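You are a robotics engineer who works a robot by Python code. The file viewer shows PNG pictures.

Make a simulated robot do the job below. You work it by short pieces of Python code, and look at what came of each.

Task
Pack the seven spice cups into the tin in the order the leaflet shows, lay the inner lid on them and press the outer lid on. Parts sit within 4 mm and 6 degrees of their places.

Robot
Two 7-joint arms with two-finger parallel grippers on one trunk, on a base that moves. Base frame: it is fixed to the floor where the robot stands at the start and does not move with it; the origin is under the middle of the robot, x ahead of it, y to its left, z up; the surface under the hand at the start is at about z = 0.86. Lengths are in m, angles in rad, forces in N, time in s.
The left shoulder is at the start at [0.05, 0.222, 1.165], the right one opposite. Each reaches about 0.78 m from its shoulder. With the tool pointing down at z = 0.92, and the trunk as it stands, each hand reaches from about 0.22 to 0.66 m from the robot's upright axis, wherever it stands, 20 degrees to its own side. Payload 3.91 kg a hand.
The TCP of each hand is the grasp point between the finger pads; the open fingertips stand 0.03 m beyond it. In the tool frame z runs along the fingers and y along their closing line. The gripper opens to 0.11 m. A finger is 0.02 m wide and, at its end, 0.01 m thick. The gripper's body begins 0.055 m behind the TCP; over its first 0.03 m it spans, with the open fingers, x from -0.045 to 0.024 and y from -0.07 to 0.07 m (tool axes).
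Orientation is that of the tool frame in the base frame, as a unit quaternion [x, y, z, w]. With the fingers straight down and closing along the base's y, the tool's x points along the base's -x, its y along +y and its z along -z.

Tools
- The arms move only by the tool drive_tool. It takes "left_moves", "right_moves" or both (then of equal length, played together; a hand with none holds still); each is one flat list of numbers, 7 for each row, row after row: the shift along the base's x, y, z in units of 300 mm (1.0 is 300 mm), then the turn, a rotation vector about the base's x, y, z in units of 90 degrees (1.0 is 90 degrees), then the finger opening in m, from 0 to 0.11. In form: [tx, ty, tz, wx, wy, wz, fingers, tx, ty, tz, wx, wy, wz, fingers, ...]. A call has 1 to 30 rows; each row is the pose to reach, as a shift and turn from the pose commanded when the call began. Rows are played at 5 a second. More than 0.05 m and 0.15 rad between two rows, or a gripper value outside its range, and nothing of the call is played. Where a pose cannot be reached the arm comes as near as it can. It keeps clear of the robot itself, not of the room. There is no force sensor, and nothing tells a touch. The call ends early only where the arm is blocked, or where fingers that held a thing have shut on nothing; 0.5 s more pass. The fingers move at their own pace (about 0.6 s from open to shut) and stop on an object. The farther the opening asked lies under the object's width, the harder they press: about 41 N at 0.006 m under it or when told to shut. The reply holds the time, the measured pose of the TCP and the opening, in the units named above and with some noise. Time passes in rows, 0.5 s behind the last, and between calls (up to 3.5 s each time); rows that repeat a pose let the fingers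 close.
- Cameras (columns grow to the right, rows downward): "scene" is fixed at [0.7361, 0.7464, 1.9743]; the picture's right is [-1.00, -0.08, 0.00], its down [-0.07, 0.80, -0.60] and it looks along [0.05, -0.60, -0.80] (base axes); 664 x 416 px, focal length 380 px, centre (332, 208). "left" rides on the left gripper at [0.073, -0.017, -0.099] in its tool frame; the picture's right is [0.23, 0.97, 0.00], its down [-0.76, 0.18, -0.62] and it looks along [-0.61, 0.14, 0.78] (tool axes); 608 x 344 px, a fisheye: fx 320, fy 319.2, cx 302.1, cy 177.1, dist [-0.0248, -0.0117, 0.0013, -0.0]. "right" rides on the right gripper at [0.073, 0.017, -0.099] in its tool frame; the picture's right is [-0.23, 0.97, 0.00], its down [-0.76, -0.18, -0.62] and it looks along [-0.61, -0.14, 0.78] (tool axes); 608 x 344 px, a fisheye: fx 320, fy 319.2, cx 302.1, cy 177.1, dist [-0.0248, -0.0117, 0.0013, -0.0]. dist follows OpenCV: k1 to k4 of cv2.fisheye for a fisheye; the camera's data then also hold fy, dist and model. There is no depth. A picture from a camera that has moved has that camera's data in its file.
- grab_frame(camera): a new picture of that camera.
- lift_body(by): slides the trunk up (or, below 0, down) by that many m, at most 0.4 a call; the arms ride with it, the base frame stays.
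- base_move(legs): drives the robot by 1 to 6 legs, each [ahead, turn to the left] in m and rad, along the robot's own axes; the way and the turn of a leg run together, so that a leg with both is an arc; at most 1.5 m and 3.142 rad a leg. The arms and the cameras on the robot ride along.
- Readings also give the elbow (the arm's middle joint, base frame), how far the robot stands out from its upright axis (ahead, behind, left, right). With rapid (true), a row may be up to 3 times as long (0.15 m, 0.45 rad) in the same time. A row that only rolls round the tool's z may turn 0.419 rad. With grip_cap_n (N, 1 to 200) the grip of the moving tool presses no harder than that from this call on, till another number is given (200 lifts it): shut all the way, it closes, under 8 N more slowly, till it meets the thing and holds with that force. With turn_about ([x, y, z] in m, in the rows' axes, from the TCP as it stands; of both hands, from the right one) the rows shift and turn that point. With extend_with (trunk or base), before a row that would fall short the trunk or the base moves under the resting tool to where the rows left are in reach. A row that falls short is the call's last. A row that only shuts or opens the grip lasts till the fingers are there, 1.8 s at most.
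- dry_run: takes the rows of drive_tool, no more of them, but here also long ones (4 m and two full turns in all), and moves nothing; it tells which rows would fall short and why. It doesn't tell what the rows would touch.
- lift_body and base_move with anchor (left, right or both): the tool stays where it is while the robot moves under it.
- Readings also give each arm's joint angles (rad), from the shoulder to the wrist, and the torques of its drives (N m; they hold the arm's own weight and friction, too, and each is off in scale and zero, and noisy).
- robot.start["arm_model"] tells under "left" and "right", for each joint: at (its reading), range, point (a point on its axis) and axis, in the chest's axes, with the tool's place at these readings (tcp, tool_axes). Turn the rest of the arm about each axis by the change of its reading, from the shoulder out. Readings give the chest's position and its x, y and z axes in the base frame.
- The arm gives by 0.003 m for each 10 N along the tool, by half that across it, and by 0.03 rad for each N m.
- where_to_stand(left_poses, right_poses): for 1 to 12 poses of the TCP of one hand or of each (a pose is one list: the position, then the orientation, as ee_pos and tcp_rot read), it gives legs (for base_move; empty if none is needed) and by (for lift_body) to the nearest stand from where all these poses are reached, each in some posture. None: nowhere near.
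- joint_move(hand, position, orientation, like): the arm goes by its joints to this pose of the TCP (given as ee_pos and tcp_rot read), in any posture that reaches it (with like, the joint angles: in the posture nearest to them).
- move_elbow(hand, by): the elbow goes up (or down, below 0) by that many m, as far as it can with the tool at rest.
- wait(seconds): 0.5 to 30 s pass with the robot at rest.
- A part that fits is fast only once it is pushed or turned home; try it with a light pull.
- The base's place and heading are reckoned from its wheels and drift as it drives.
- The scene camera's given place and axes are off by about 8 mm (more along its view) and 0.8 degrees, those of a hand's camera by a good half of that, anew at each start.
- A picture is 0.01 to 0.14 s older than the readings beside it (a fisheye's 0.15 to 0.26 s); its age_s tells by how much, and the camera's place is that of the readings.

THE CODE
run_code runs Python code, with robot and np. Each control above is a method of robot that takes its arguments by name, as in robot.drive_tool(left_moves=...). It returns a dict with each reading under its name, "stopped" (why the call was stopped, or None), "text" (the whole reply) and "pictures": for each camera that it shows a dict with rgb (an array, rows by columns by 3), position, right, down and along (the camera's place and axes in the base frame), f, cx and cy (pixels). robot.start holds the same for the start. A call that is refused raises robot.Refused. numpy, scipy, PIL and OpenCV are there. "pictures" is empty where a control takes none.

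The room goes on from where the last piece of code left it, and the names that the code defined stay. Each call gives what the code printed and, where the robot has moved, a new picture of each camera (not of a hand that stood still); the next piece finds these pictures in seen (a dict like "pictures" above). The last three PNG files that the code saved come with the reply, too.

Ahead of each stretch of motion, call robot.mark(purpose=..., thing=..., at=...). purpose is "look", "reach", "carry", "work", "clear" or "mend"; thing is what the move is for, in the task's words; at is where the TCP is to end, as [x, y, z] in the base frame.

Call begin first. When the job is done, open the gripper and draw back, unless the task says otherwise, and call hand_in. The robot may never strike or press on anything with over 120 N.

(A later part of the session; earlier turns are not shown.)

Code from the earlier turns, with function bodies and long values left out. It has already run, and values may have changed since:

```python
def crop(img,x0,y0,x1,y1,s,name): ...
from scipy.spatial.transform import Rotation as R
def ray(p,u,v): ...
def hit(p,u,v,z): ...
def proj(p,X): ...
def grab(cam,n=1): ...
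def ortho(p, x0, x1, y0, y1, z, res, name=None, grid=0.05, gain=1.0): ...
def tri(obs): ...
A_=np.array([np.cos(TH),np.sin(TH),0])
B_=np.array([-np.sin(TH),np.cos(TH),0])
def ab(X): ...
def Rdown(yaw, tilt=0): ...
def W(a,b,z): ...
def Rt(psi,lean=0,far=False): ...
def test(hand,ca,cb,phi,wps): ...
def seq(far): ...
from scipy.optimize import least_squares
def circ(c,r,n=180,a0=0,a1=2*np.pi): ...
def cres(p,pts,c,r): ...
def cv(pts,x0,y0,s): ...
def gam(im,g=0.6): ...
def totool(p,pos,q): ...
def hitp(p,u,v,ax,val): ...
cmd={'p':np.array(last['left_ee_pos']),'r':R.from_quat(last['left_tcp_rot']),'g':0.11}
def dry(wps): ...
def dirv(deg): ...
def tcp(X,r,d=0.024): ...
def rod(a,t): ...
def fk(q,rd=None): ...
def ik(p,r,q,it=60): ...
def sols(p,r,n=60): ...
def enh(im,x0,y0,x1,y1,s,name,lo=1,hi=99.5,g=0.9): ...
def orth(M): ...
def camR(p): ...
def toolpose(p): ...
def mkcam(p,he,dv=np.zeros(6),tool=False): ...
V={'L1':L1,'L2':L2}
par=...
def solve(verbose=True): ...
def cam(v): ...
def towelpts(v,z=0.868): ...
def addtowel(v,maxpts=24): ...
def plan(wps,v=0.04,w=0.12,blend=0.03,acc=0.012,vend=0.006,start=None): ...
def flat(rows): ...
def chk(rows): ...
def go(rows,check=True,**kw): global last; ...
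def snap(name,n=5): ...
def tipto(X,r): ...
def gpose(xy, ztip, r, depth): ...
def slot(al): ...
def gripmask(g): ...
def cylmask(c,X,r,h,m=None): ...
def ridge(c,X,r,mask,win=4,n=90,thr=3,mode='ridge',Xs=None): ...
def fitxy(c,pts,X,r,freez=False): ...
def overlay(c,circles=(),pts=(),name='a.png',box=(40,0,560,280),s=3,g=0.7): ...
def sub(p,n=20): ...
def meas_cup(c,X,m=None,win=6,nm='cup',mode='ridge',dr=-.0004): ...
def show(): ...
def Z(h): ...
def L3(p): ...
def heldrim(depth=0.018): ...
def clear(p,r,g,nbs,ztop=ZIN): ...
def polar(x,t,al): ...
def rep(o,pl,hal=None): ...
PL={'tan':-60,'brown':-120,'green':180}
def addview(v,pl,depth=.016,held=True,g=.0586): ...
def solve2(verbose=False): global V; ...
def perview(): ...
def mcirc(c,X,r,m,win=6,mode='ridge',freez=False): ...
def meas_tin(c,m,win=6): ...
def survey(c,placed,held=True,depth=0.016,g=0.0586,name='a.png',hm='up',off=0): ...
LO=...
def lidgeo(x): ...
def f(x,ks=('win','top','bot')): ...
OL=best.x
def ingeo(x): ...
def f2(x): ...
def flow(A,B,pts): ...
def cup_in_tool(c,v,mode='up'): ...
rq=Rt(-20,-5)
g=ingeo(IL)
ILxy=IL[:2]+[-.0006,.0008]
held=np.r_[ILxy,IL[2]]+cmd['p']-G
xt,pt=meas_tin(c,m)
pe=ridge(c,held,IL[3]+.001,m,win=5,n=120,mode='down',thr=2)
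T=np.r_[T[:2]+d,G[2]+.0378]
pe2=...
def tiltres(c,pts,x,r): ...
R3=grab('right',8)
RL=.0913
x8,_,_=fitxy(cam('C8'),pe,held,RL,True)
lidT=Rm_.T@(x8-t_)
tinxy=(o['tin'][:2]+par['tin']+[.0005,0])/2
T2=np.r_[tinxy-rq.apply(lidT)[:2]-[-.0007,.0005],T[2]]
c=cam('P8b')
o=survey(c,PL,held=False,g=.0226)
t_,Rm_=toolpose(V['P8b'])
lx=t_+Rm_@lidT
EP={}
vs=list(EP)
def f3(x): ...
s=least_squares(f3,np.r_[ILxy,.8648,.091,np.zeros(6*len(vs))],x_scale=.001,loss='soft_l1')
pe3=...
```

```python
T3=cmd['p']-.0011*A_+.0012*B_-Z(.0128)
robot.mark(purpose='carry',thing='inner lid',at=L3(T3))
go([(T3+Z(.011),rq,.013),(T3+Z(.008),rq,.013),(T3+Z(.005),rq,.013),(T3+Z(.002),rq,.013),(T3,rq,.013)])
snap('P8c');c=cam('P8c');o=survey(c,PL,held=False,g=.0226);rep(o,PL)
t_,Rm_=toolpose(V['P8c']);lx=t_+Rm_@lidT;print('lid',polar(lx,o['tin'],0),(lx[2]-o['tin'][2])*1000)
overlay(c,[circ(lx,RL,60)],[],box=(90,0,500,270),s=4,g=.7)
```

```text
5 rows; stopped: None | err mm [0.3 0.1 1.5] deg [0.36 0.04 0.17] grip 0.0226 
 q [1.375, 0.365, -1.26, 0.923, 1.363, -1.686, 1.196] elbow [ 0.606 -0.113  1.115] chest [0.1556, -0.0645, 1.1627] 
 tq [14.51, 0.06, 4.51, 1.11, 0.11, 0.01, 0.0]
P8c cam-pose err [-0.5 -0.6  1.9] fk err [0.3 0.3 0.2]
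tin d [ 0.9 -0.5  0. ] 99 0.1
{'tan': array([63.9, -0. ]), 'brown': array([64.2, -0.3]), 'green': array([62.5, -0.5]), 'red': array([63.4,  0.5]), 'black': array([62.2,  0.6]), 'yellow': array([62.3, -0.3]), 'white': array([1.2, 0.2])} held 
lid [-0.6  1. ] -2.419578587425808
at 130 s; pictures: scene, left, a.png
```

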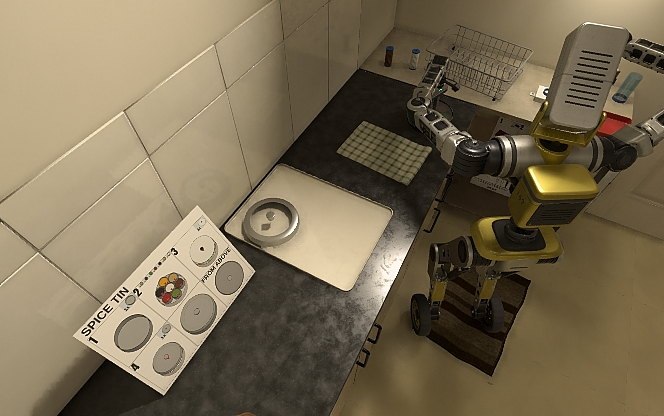

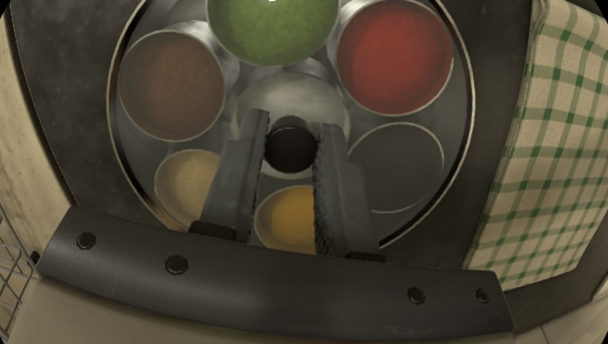

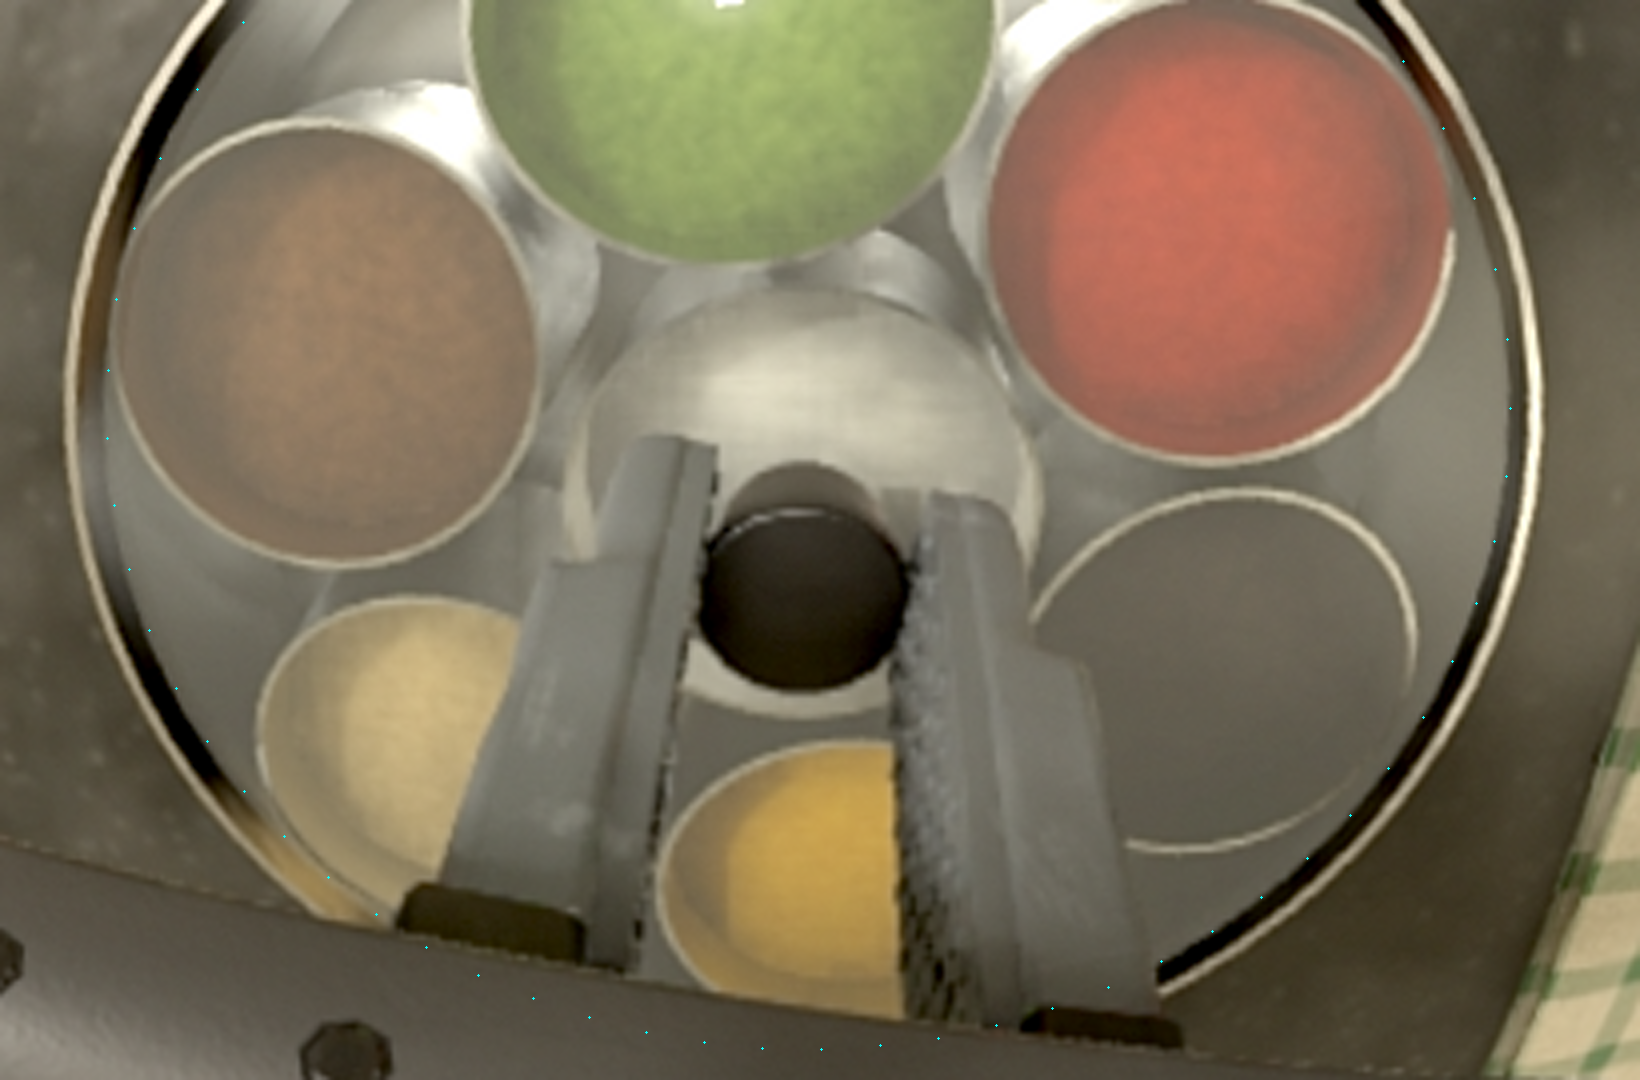

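```python
robot.mark(purpose='clear',thing='inner lid',at=L3(cmd['p']+Z(.05)))
go([(cmd['p'],rq,.036)])
snap('Q8');R4=grab('right',8);enh(R4['rgb'],530,60,608,190,8,'a.png',g=.7)
enh(V['G6']['rgb'],370,0,608,240,5,'b.png',lo=10);enh(V['G7']['rgb'],450,25,608,270,5,'c.png',lo=5);
```

```text
1 rows; stopped: None | err mm [-0.4 -0.5  0.4] deg [-0.19 -0.1   0.07] grip 0.0365 
 q [1.372, 0.372, -1.26, 0.939, 1.36, -1.679, 1.203] elbow [ 0.608 -0.111  1.113] chest [0.1557, -0.0646, 1.1626] 
 tq [14.91, 0.91, 5.68, 1.76, 0.15, 0.02, 0.04]
Q8 cam-pose err [0.2 0.5 0.8] fk err [ 0.2  0.4 -0.5]
at 131 s; pictures: scene, left, a.png, b.png, c.png
```

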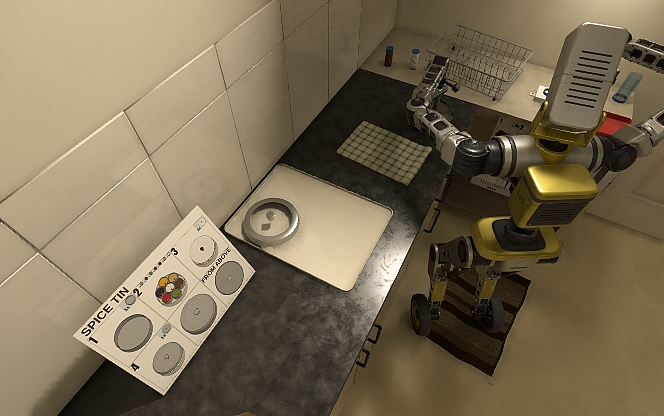

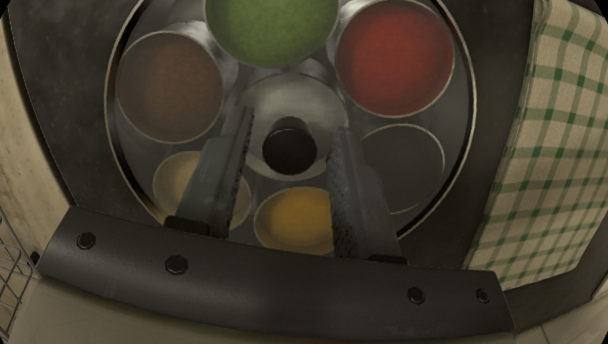

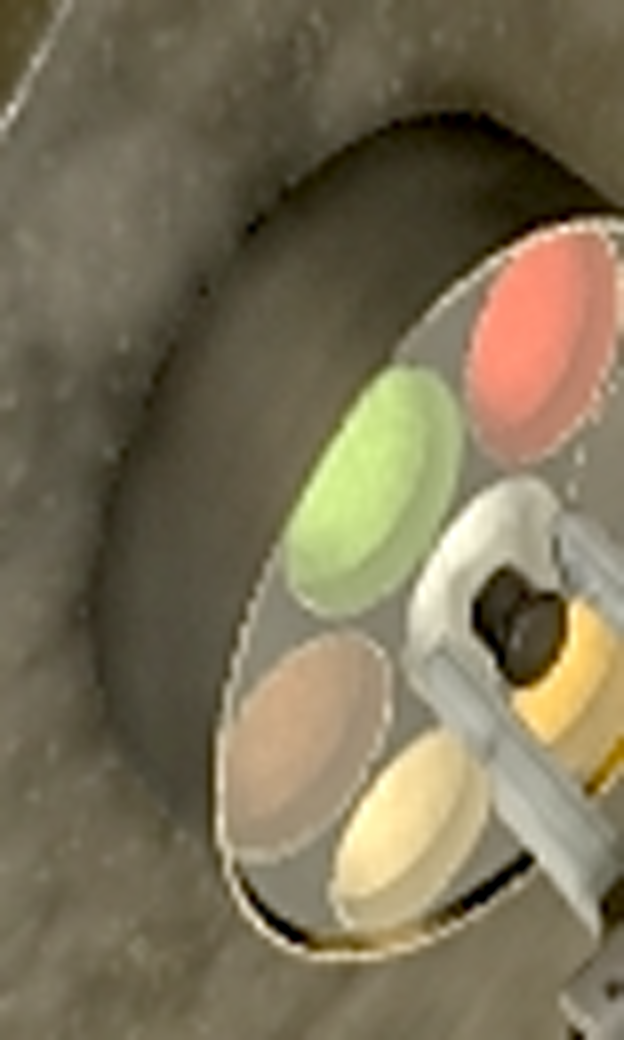

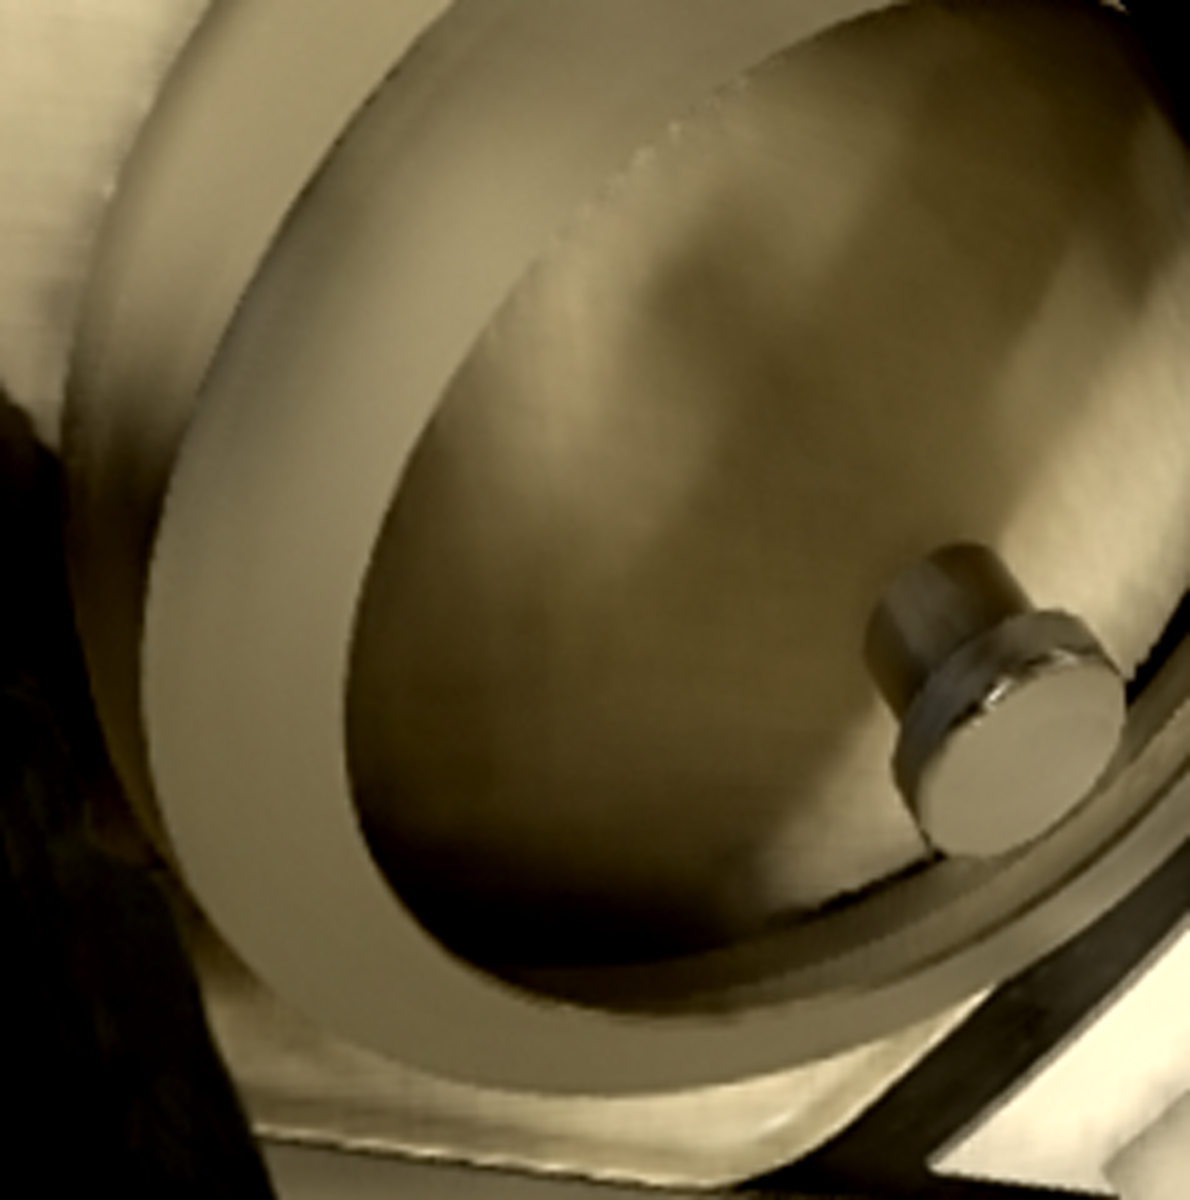

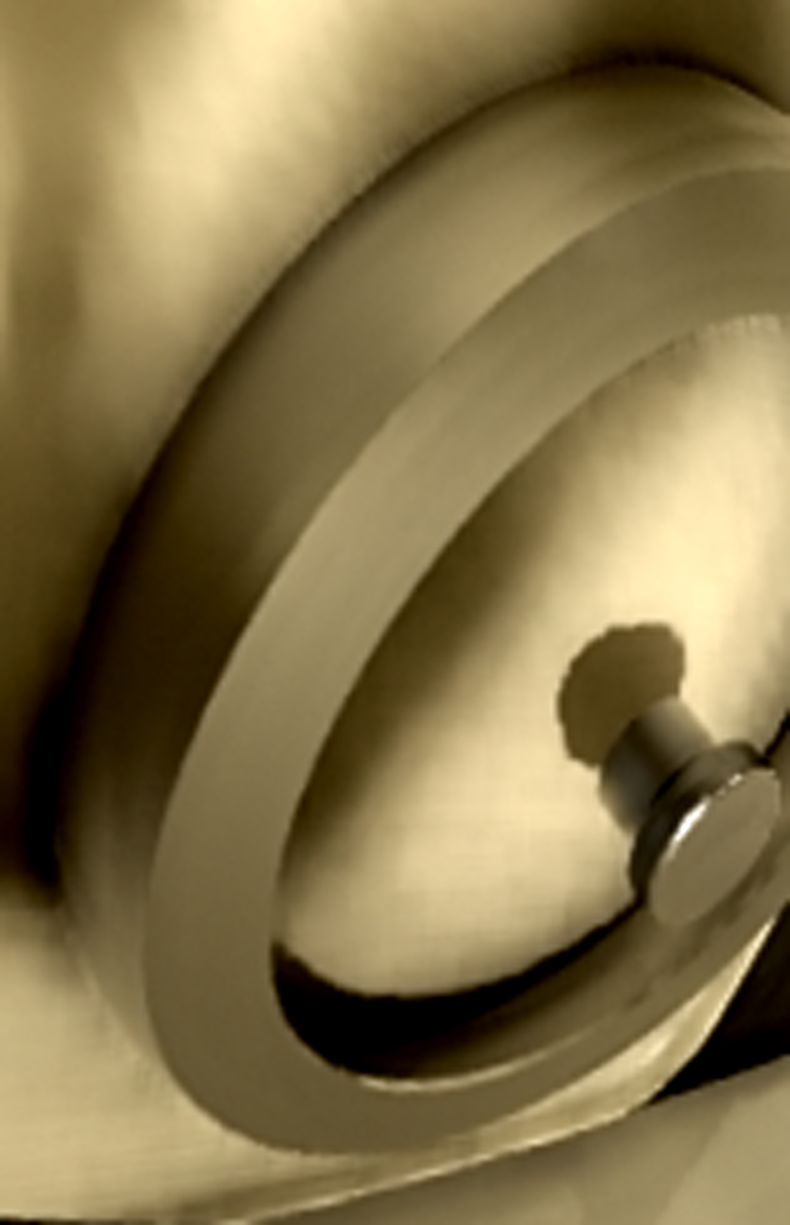

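```python
LO2=[x for x in LO if x[0] in('G5','L2')]+[
('G6',cv([(880,8),(750,72),(610,185),(490,325),(410,460),(358,600),(345,730),(370,850),(440,945),(540,1002),(670,1022),(820,1000),(960,950),(1100,860)],370,0,5),'win'),
('G6',cv([(440,12),(340,135),(245,290),(175,460),(143,630),(155,800),(205,925),(440,1076),(590,1097),(760,1078),(910,1028),(1050,945),(1180,838)],370,0,5),'top'),
('G6',cv([(205,15),(130,140),(80,300),(62,440)],370,0,5),'bot'),
('G6',cv([(1075,650),(1010,675),(950,730),(915,800),(930,845),(975,858),(1050,828),(1105,770),(1127,710),(1110,665)],370,0,5),'ktop'),
('G6',cv([(1050,610),(990,628),(930,678),(895,750)],370,0,5),'kunder'),
('G6',cv([(965,541),(920,560),(880,605),(864,650)],370,0,5),'kbase'),
('G7',cv([(760,316),(660,350),(560,425),(450,540),(360,675),(297,810),(272,940),(290,1025),(350,1077)],450,25,5),'win'),
('G7',cv([(750,167),(650,195),(530,275),(400,405),(280,570),(190,750),(150,900),(152,1030),(200,1110),(290,1150)],450,25,5),'top'),
('G7',cv([(760,95),(650,62),(540,85),(420,148),(290,265),(180,415),(100,575)],450,25,5),'bot'),
('G7',cv([(755,767),(715,790),(675,835),(648,895),(668,926),(725,895),(770,840),(781,790)],450,25,5),'ktop'),
('G7',cv([(735,743),(695,757),(655,800),(630,865)],450,25,5),'kunder'),
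('G7',cv([(672,697),(640,715),(610,750),(599,790)],450,25,5),'kbase')]
def lidgeo(x): return {'win':(x[2],x[4]),'top':(x[2],x[3]),'bot':(x[5],x[10]),'ktop':(x[6],x[7]),'kunder':(x[8],x[7]),'kbase':(x[11],x[9])}
vs=['G5','L2','G6','G7']
def f4(x):
    g=lidgeo(x);cs={v:mkcam(V[v],par['he'],x[12+6*i:18+6*i]) for i,v in enumerate(vs)}
    return np.concatenate([cres(cs[v],p,np.r_[x[:2],g[k][0]],g[k][1])/.6 for v,p,k in LO2]+[x[12:]/np.tile(np.r_[[.0007]*3,[.002]*3],len(vs)),[(x[5]-.862)/.002]])
s=least_squares(f4,np.r_[OL[:10],.1,.888,np.zeros(24)],x_scale=.001,loss='soft_l1');OL2=s.x[:12]
print(OL2[:2],{k:np.round(v,4) for k,v in lidgeo(OL2).items()},np.std(s.fun));print(np.sqrt(np.diag(np.linalg.inv(s.jac.T@s.jac)))[:12]*1000)
for psp,psq in((32,-60),):
  for lean in(10,13,15,17,20):
    r1=Rt(psp,lean);r2=Rt(psq,lean);Gb=gpose(OL2[:2],0.896,r1,.022);Tb=gpose(par['tin'],0.93,r2,.022)
    t=dry([(cmd['p']+Z(.04),rq),(W(0.80,0.0,1.0),Rt((psp-20)/2,lean)),(Gb+Z(.06),r1),(Gb,r1),(Gb+Z(.04),r1),(W(0.82,0.0,1.0),Rt((psp+psq)/2,lean)),(Tb+Z(.04),r2),(Tb,r2)])
    print(psp,psq,lean,t[:170])
```

```text
[1.0016 0.0035] {'win': array([0.8889, 0.0728]), 'top': array([0.8889, 0.094 ]), 'bot': array([0.8624, 0.0981]), 'ktop': array([0.9113, 0.015 ]), 'kunder': array([0.9053, 0.015 ]), 'kbase': array([0.8903, 0.0108])} 1.1801293627674012
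[1.0967 0.8611 1.0388 0.6051 0.4681 1.2334 0.9031 0.1863 0.9544 0.7504 0.7388 1.2336]
32 -60 10 every row is in reach
32 -60 13 every row is in reach
32 -60 15 every row is in reach
32 -60 17 every row is in reach
32 -60 20 every row is in reach
at 131 s; pictures: scene
```

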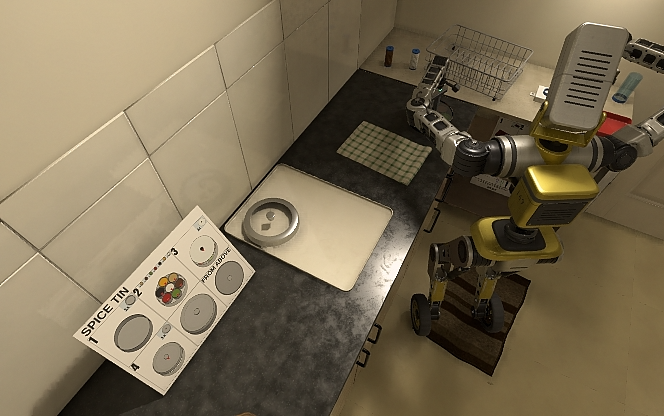

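```python
rp=Rt(30,11);G=gpose(OL2[:2],0.896,rp,.024)
rq=Rt(-60,11);T=gpose(par['tin'],0.935,rq,.024)
rows=plan([(cmd['p']+Z(.04),cmd['r'],.04),(W(0.79,0.02,0.995),Rt(5,5),.056),(G+Z(.052),rp,.056),(G+Z(.03),rp,.056)],blend=.018,vend=.001)
t=dry([x[:2] for x in rows[::2]]+[(G,rp),(G+Z(.04),rp),(W(0.82,0.0,1.0),Rt(-15,11)),(T+Z(.04),rq),(T,rq),(T-Z(.025),rq)]);print(len(rows),t);assert 'every' in t
robot.mark(purpose='reach',thing='outer lid',at=L3(G))
go(rows)
snap('A9');c=cam('A9');g=lidgeo(OL2)
overlay(c,[circ(np.r_[OL2[:2],z],r_,100 if r_>.05 else 24) for k,(z,r_) in g.items() if k in('win','top','ktop','kbase')],[],box=(70,0,520,270),s=4,g=.9)
```

```text
27 left hand would fall short: row 17, 18, 19, 20 (row 17: joint 4 at its end (1 is at the shoulder); short by 0.416 m and 0.785 rad; another posture of the arm reaches the last pose; with extend_with the robot looks for a place from which the rows are in reach)
Traceback (most recent call last):
  File "code77", line 5, in <module>
    t=dry([x[:2] for x in rows[::2]]+[(G,rp),(G+Z(.04),rp),(W(0.82,0.0,1.0),Rt(-15,11)),(T+Z(.04),rq),(T,rq),(T-Z(.025),rq)]);print(len(rows),t);assert 'every' in t
                                                                                                                                                        ^^^^^^^^^^^^
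AssertionError
at 131 s; pictures: scene
```

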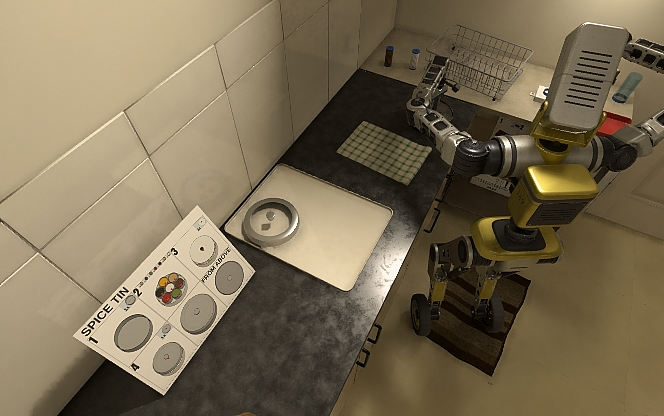

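```python
LN=14
rp=Rt(31,LN);G=gpose(OL2[:2],0.8965,rp,.024)
rq=Rt(-60,LN);T=gpose(par['tin'],0.935,rq,.024)
rows=plan([(cmd['p']+Z(.04),cmd['r'],.04),(W(0.78,0.02,0.995),Rt(8,9),.056),(G+Z(.052),rp,.056),(G+Z(.03),rp,.056)],blend=.018,vend=.001)
print(ik(G,rp,[1.3,1.8,-1.5,.5,1.7,-1.3,0]))
t=dry([x[:2] for x in rows[::2]]+[(G,rp),(G+Z(.04),rp),(W(0.82,0.0,1.0),Rt(-15,LN)),(T+Z(.04),rq),(T,rq),(T-Z(.025),rq)]);print(len(rows),t);assert 'every' in t
robot.mark(purpose='reach',thing='outer lid',at=L3(G))
go(rows)
snap('A9');c=cam('A9');g=lidgeo(OL2)
overlay(c,[circ(np.r_[OL2[:2],z],r_,100 if r_>.05 else 24) for k,(z,r_) in g.items() if k in('win','top','ktop','kbase')],[],box=(70,0,520,270),s=4,g=.9)
```

```text
(array([ 1.5028,  1.7957, -1.9496,  0.5043,  1.9146, -1.1367,  0.2401]), True)
27 every row is in reach
27 rows; stopped: None | err mm [ 1.1  2.1 -0.7] deg [ 0.18 -0.15 -0.13] grip 0.0556 
 q [1.393, 1.819, -1.737, 0.52, 1.826, -1.203, 0.246] elbow [0.606 0.278 1.168] chest [0.1557, -0.0647, 1.1629] 
 tq [-0.45, 3.02, 3.78, -1.82, -0.09, 0.23, 0.06]
A9 cam-pose err [ 1.   2.1 -0.5] fk err [ 1.3  2.2 -1.2]
at 136 s; pictures: scene, left, a.png
```

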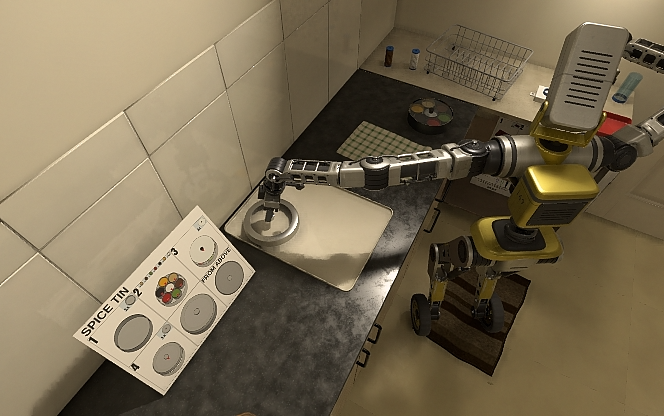

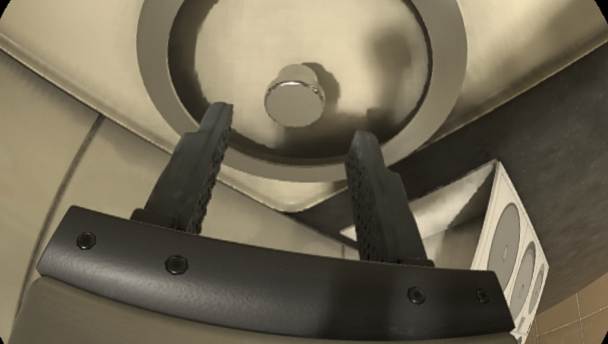

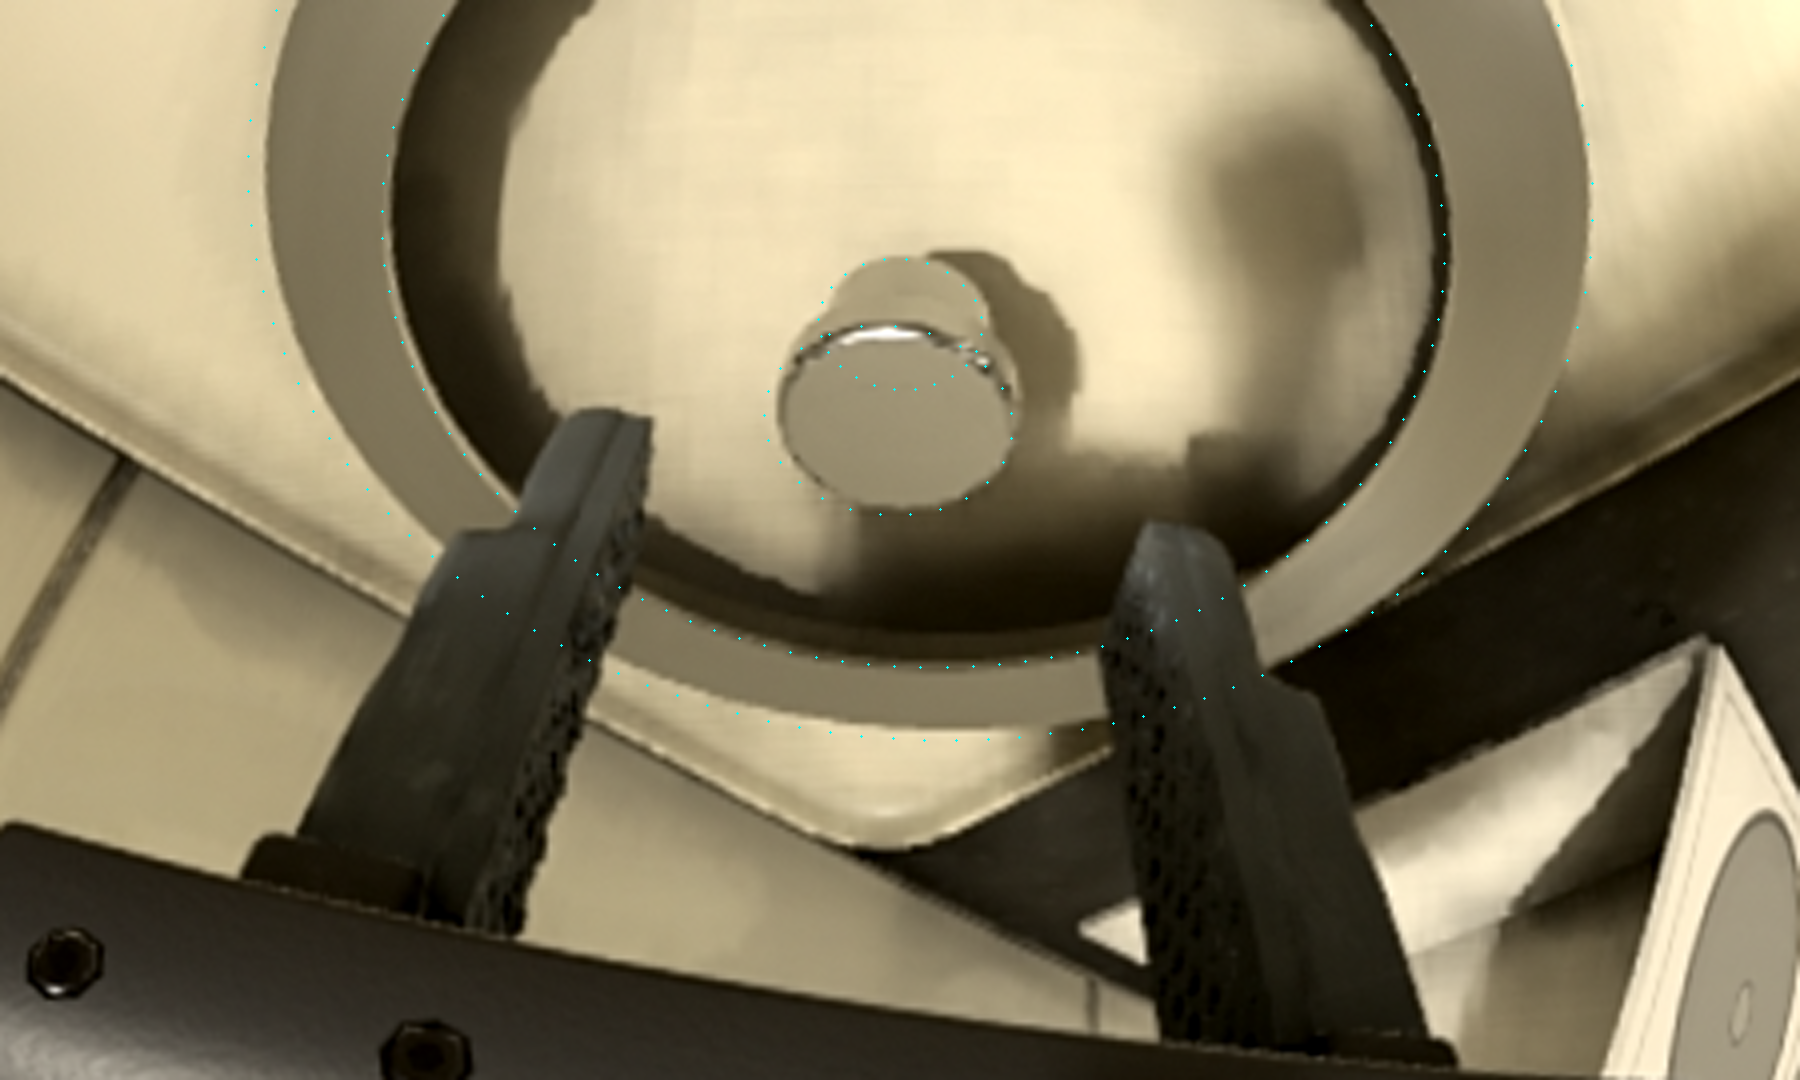

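```python
G=gpose(OL2[:2]+[-.0008,-.0003],0.8965,rp,.024)
go(plan([(G,rp,0.044)],vend=.003,acc=.008)+[(G,rp,0.018)],grip_cap_n=200)
snap('G9');c=cam('G9')
enh(V['G9']['rgb'],70,0,520,270,4,'a.png',g=.9);
```

```text
5 rows; stopped: None | err mm [ 0.2 -1.  -0.1] deg [ 0.17 -0.15 -0.01] grip 0.0287 
 q [1.497, 1.801, -1.953, 0.52, 1.916, -1.126, 0.248] elbow [0.607 0.279 1.158] chest [0.1557, -0.0646, 1.1629] 
 tq [-0.33, 1.3, 3.89, -2.18, 0.05, 0.28, 0.03]
G9 cam-pose err [-0.5 -0.4 -0.7] fk err [ 0.3 -0.  -1.6]
at 138 s; pictures: scene, left, a.png
```

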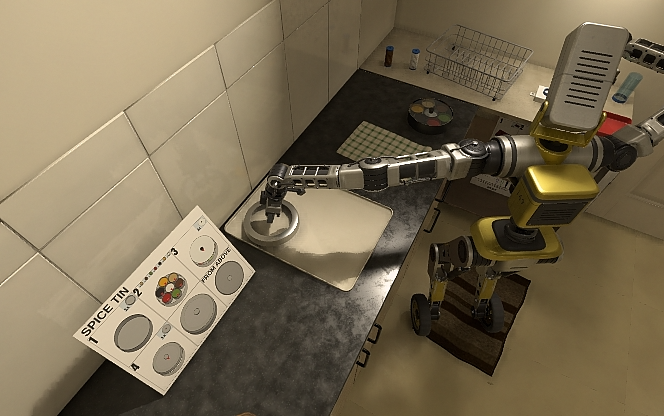

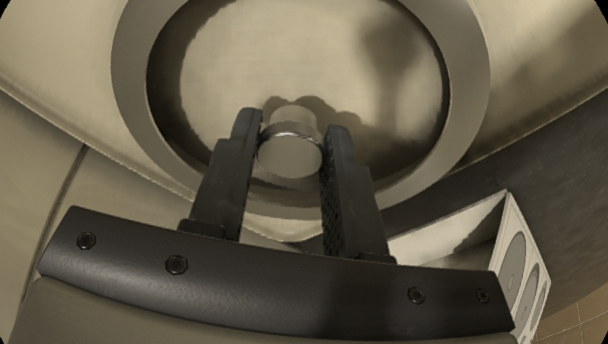

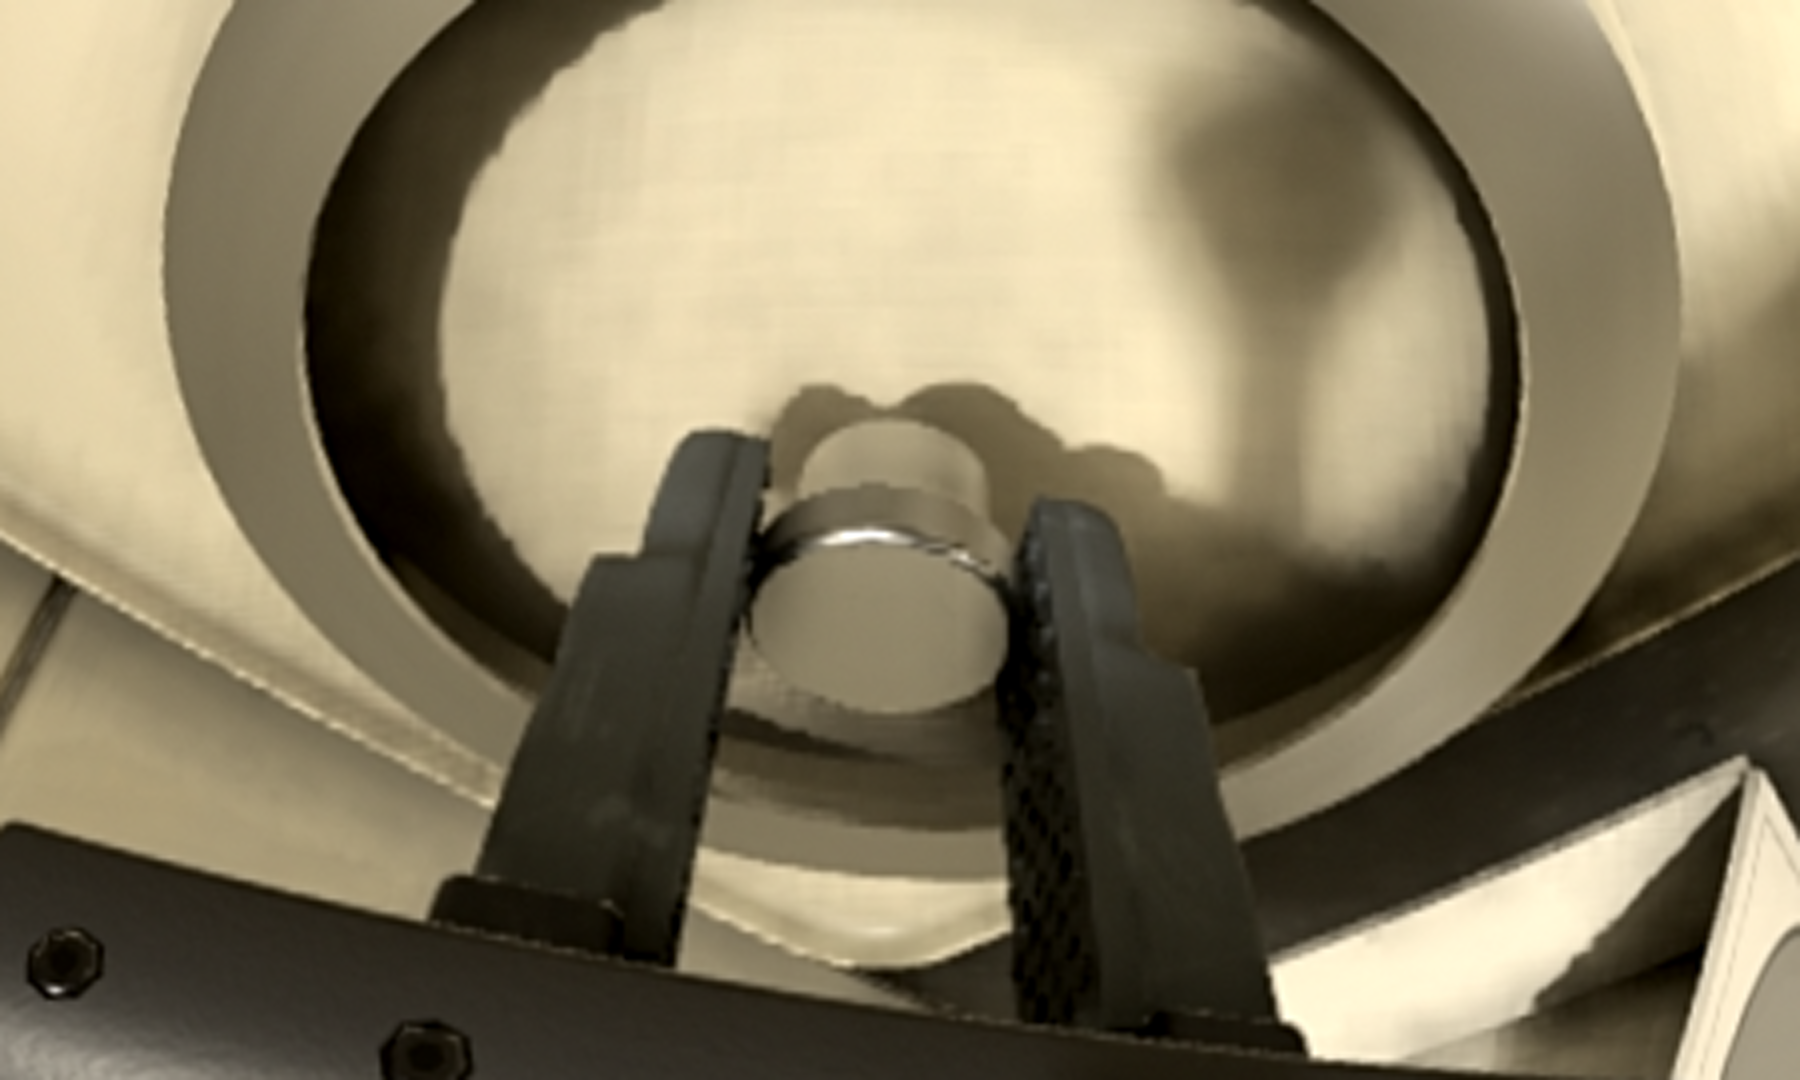

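```python
def lidgeo(x): return {'win':(x[2],x[4]),'top':(x[12],x[3]),'bot':(x[5],x[10]),'ktop':(x[6],x[7]),'kunder':(x[8],x[7]),'kbase':(x[11],x[9])}
m=gripmask(.0287)
def lidedges(c,C0,x,win=6):
    g=lidgeo(x);out={}
    for k,mode in(('win','up'),('top','abs')):
        X=np.r_[C0[:2],g[k][0]+C0[2]];out[k]=mcirc(c,X,g[k][1],m,win=win,mode=mode,freez=True)
    return out
x0=np.r_[OL2,OL2[2]-.002];E=lidedges(cam('G9'),np.r_[OL2[:2],0],x0)
print({k:(v[0],len(v[1]),v[2]) for k,v in E.items()})
LO3=LO2+[('G9',sub(E['win'][1],20),'win'),('G9',sub(E['top'][1],20),'top'),
 ('G9',cv([(870,533),(800,548),(755,595),(757,650),(810,698),(890,714),(965,695),(1008,640),(1000,590),(945,548)],70,0,4),'ktop'),
 ('G9',cv([(890,418),(835,432),(805,470),(950,438),(982,475)],70,0,4),'kbase')]
vs=['G5','L2','G6','G7','G9']
def f4(x):
    g=lidgeo(x);cs={v:mkcam(V[v],par['he'],x[13+6*i:19+6*i]) for i,v in enumerate(vs)}
    return np.concatenate([cres(cs[v],p,np.r_[x[:2],g[k][0]],g[k][1])/.5 for v,p,k in LO3]+[x[13:]/np.tile(np.r_[[.0007]*3,[.002]*3],len(vs)),[(x[5]-.862)/.002]])
s=least_squares(f4,np.r_[x0,np.zeros(30)],x_scale=.001,loss='soft_l1');OL3=s.x[:13];LG=lidgeo(OL3)
print(OL3[:2],{k:np.round(v,4) for k,v in LG.items()},np.std(s.fun));print(np.sqrt(np.diag(np.linalg.inv(s.jac.T@s.jac)))[:13]*1000)
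t_,Rm_=toolpose(V['G9'])
for k in('win','top'):
    x,_,sd=fitxy(cam('G9'),E[k][1],E[k][0],LG[k][1],True);print(k,Rm_.T@(x-Z(LG[k][0]-LG['bot'][0])-t_)*1000,sd)
    if k=='win': skT=Rm_.T@(x-Z(LG[k][0]-LG['bot'][0])-t_)
Trim=np.r_[par['tin']+[.0007,-.0003],par['ztin']]-rq.apply(skT);print(Trim,G)
for am in(0.82,0.79,0.85):
    carry=plan([(G+Z(.045)-.005*dirv(31),rp,0.018),(W(am,0.02,G[2]+0.088),Rt(-15,LN),0.018),(Trim+Z(.04)+.08*dirv(60),Rt(-54,LN),0.018),(Trim+Z(.034),rq,0.018),(Trim+Z(.008),rq,0.018)],blend=0.018,vend=.001,acc=.012,v=.042)
    t=chk(carry+[(Trim-Z(.03),rq,.018)]);print(am,len(carry),t[:150])
    if 'every' in t:break
assert 'every' in t
robot.mark(purpose='carry',thing='outer lid',at=L3(Trim))
go(carry)
last=robot.wait(seconds=0.5)
snap('C9');c=cam('C9');enh(V['C9']['rgb'],70,0,520,270,4,'a.png',g=.6)
R5=grab('right',8);enh(R5['rgb'],530,60,608,200,8,'b.png',g=.7);
```

```text
{'win': (array([1.    , 0.0028, 0.8893]), 45, 0.37669303860433506), 'top': (array([1.0012, 0.0033, 0.8877]), 54, 0.2742648915174722)}
[1.0009 0.003 ] {'win': array([0.89  , 0.0728]), 'top': array([0.8886, 0.0934]), 'bot': array([0.8629, 0.0978]), 'ktop': array([0.9122, 0.0144]), 'kunder': array([0.9054, 0.0144]), 'kbase': array([0.8907, 0.0106])} 1.1893258314184236
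[0.8684 0.641  0.7598 0.4815 0.3774 1.0133 0.6904 0.1556 0.7264 0.2255 0.5955 0.807  0.7686]
win [11.6903 -0.1187 61.763 ] 0.37779994064912625
top [10.9129  0.1764 61.4503] 0.274264889733941
[ 0.4082 -0.6081  0.9715] [0.9966 0.0027 0.9256]
0.82 26 every row is in reach
26 rows; stopped: None | err mm [ 0.1 -0.5  1.2] deg [-0.23 -0.18 -0.22] grip 0.0287 
 q [1.365, 0.541, -1.239, 1.367, 1.18, -1.567, 0.726] elbow [ 0.637 -0.068  1.114] chest [0.1558, -0.0654, 1.1653] 
 tq [14.87, 0.3, 7.04, 1.14, -0.25, 0.27, -0.03]
C9 cam-pose err [-0.8  1.2  0.3] fk err [-1.1 -1.3  1.2]
at 144 s; pictures: scene, left, a.png, b.png
```

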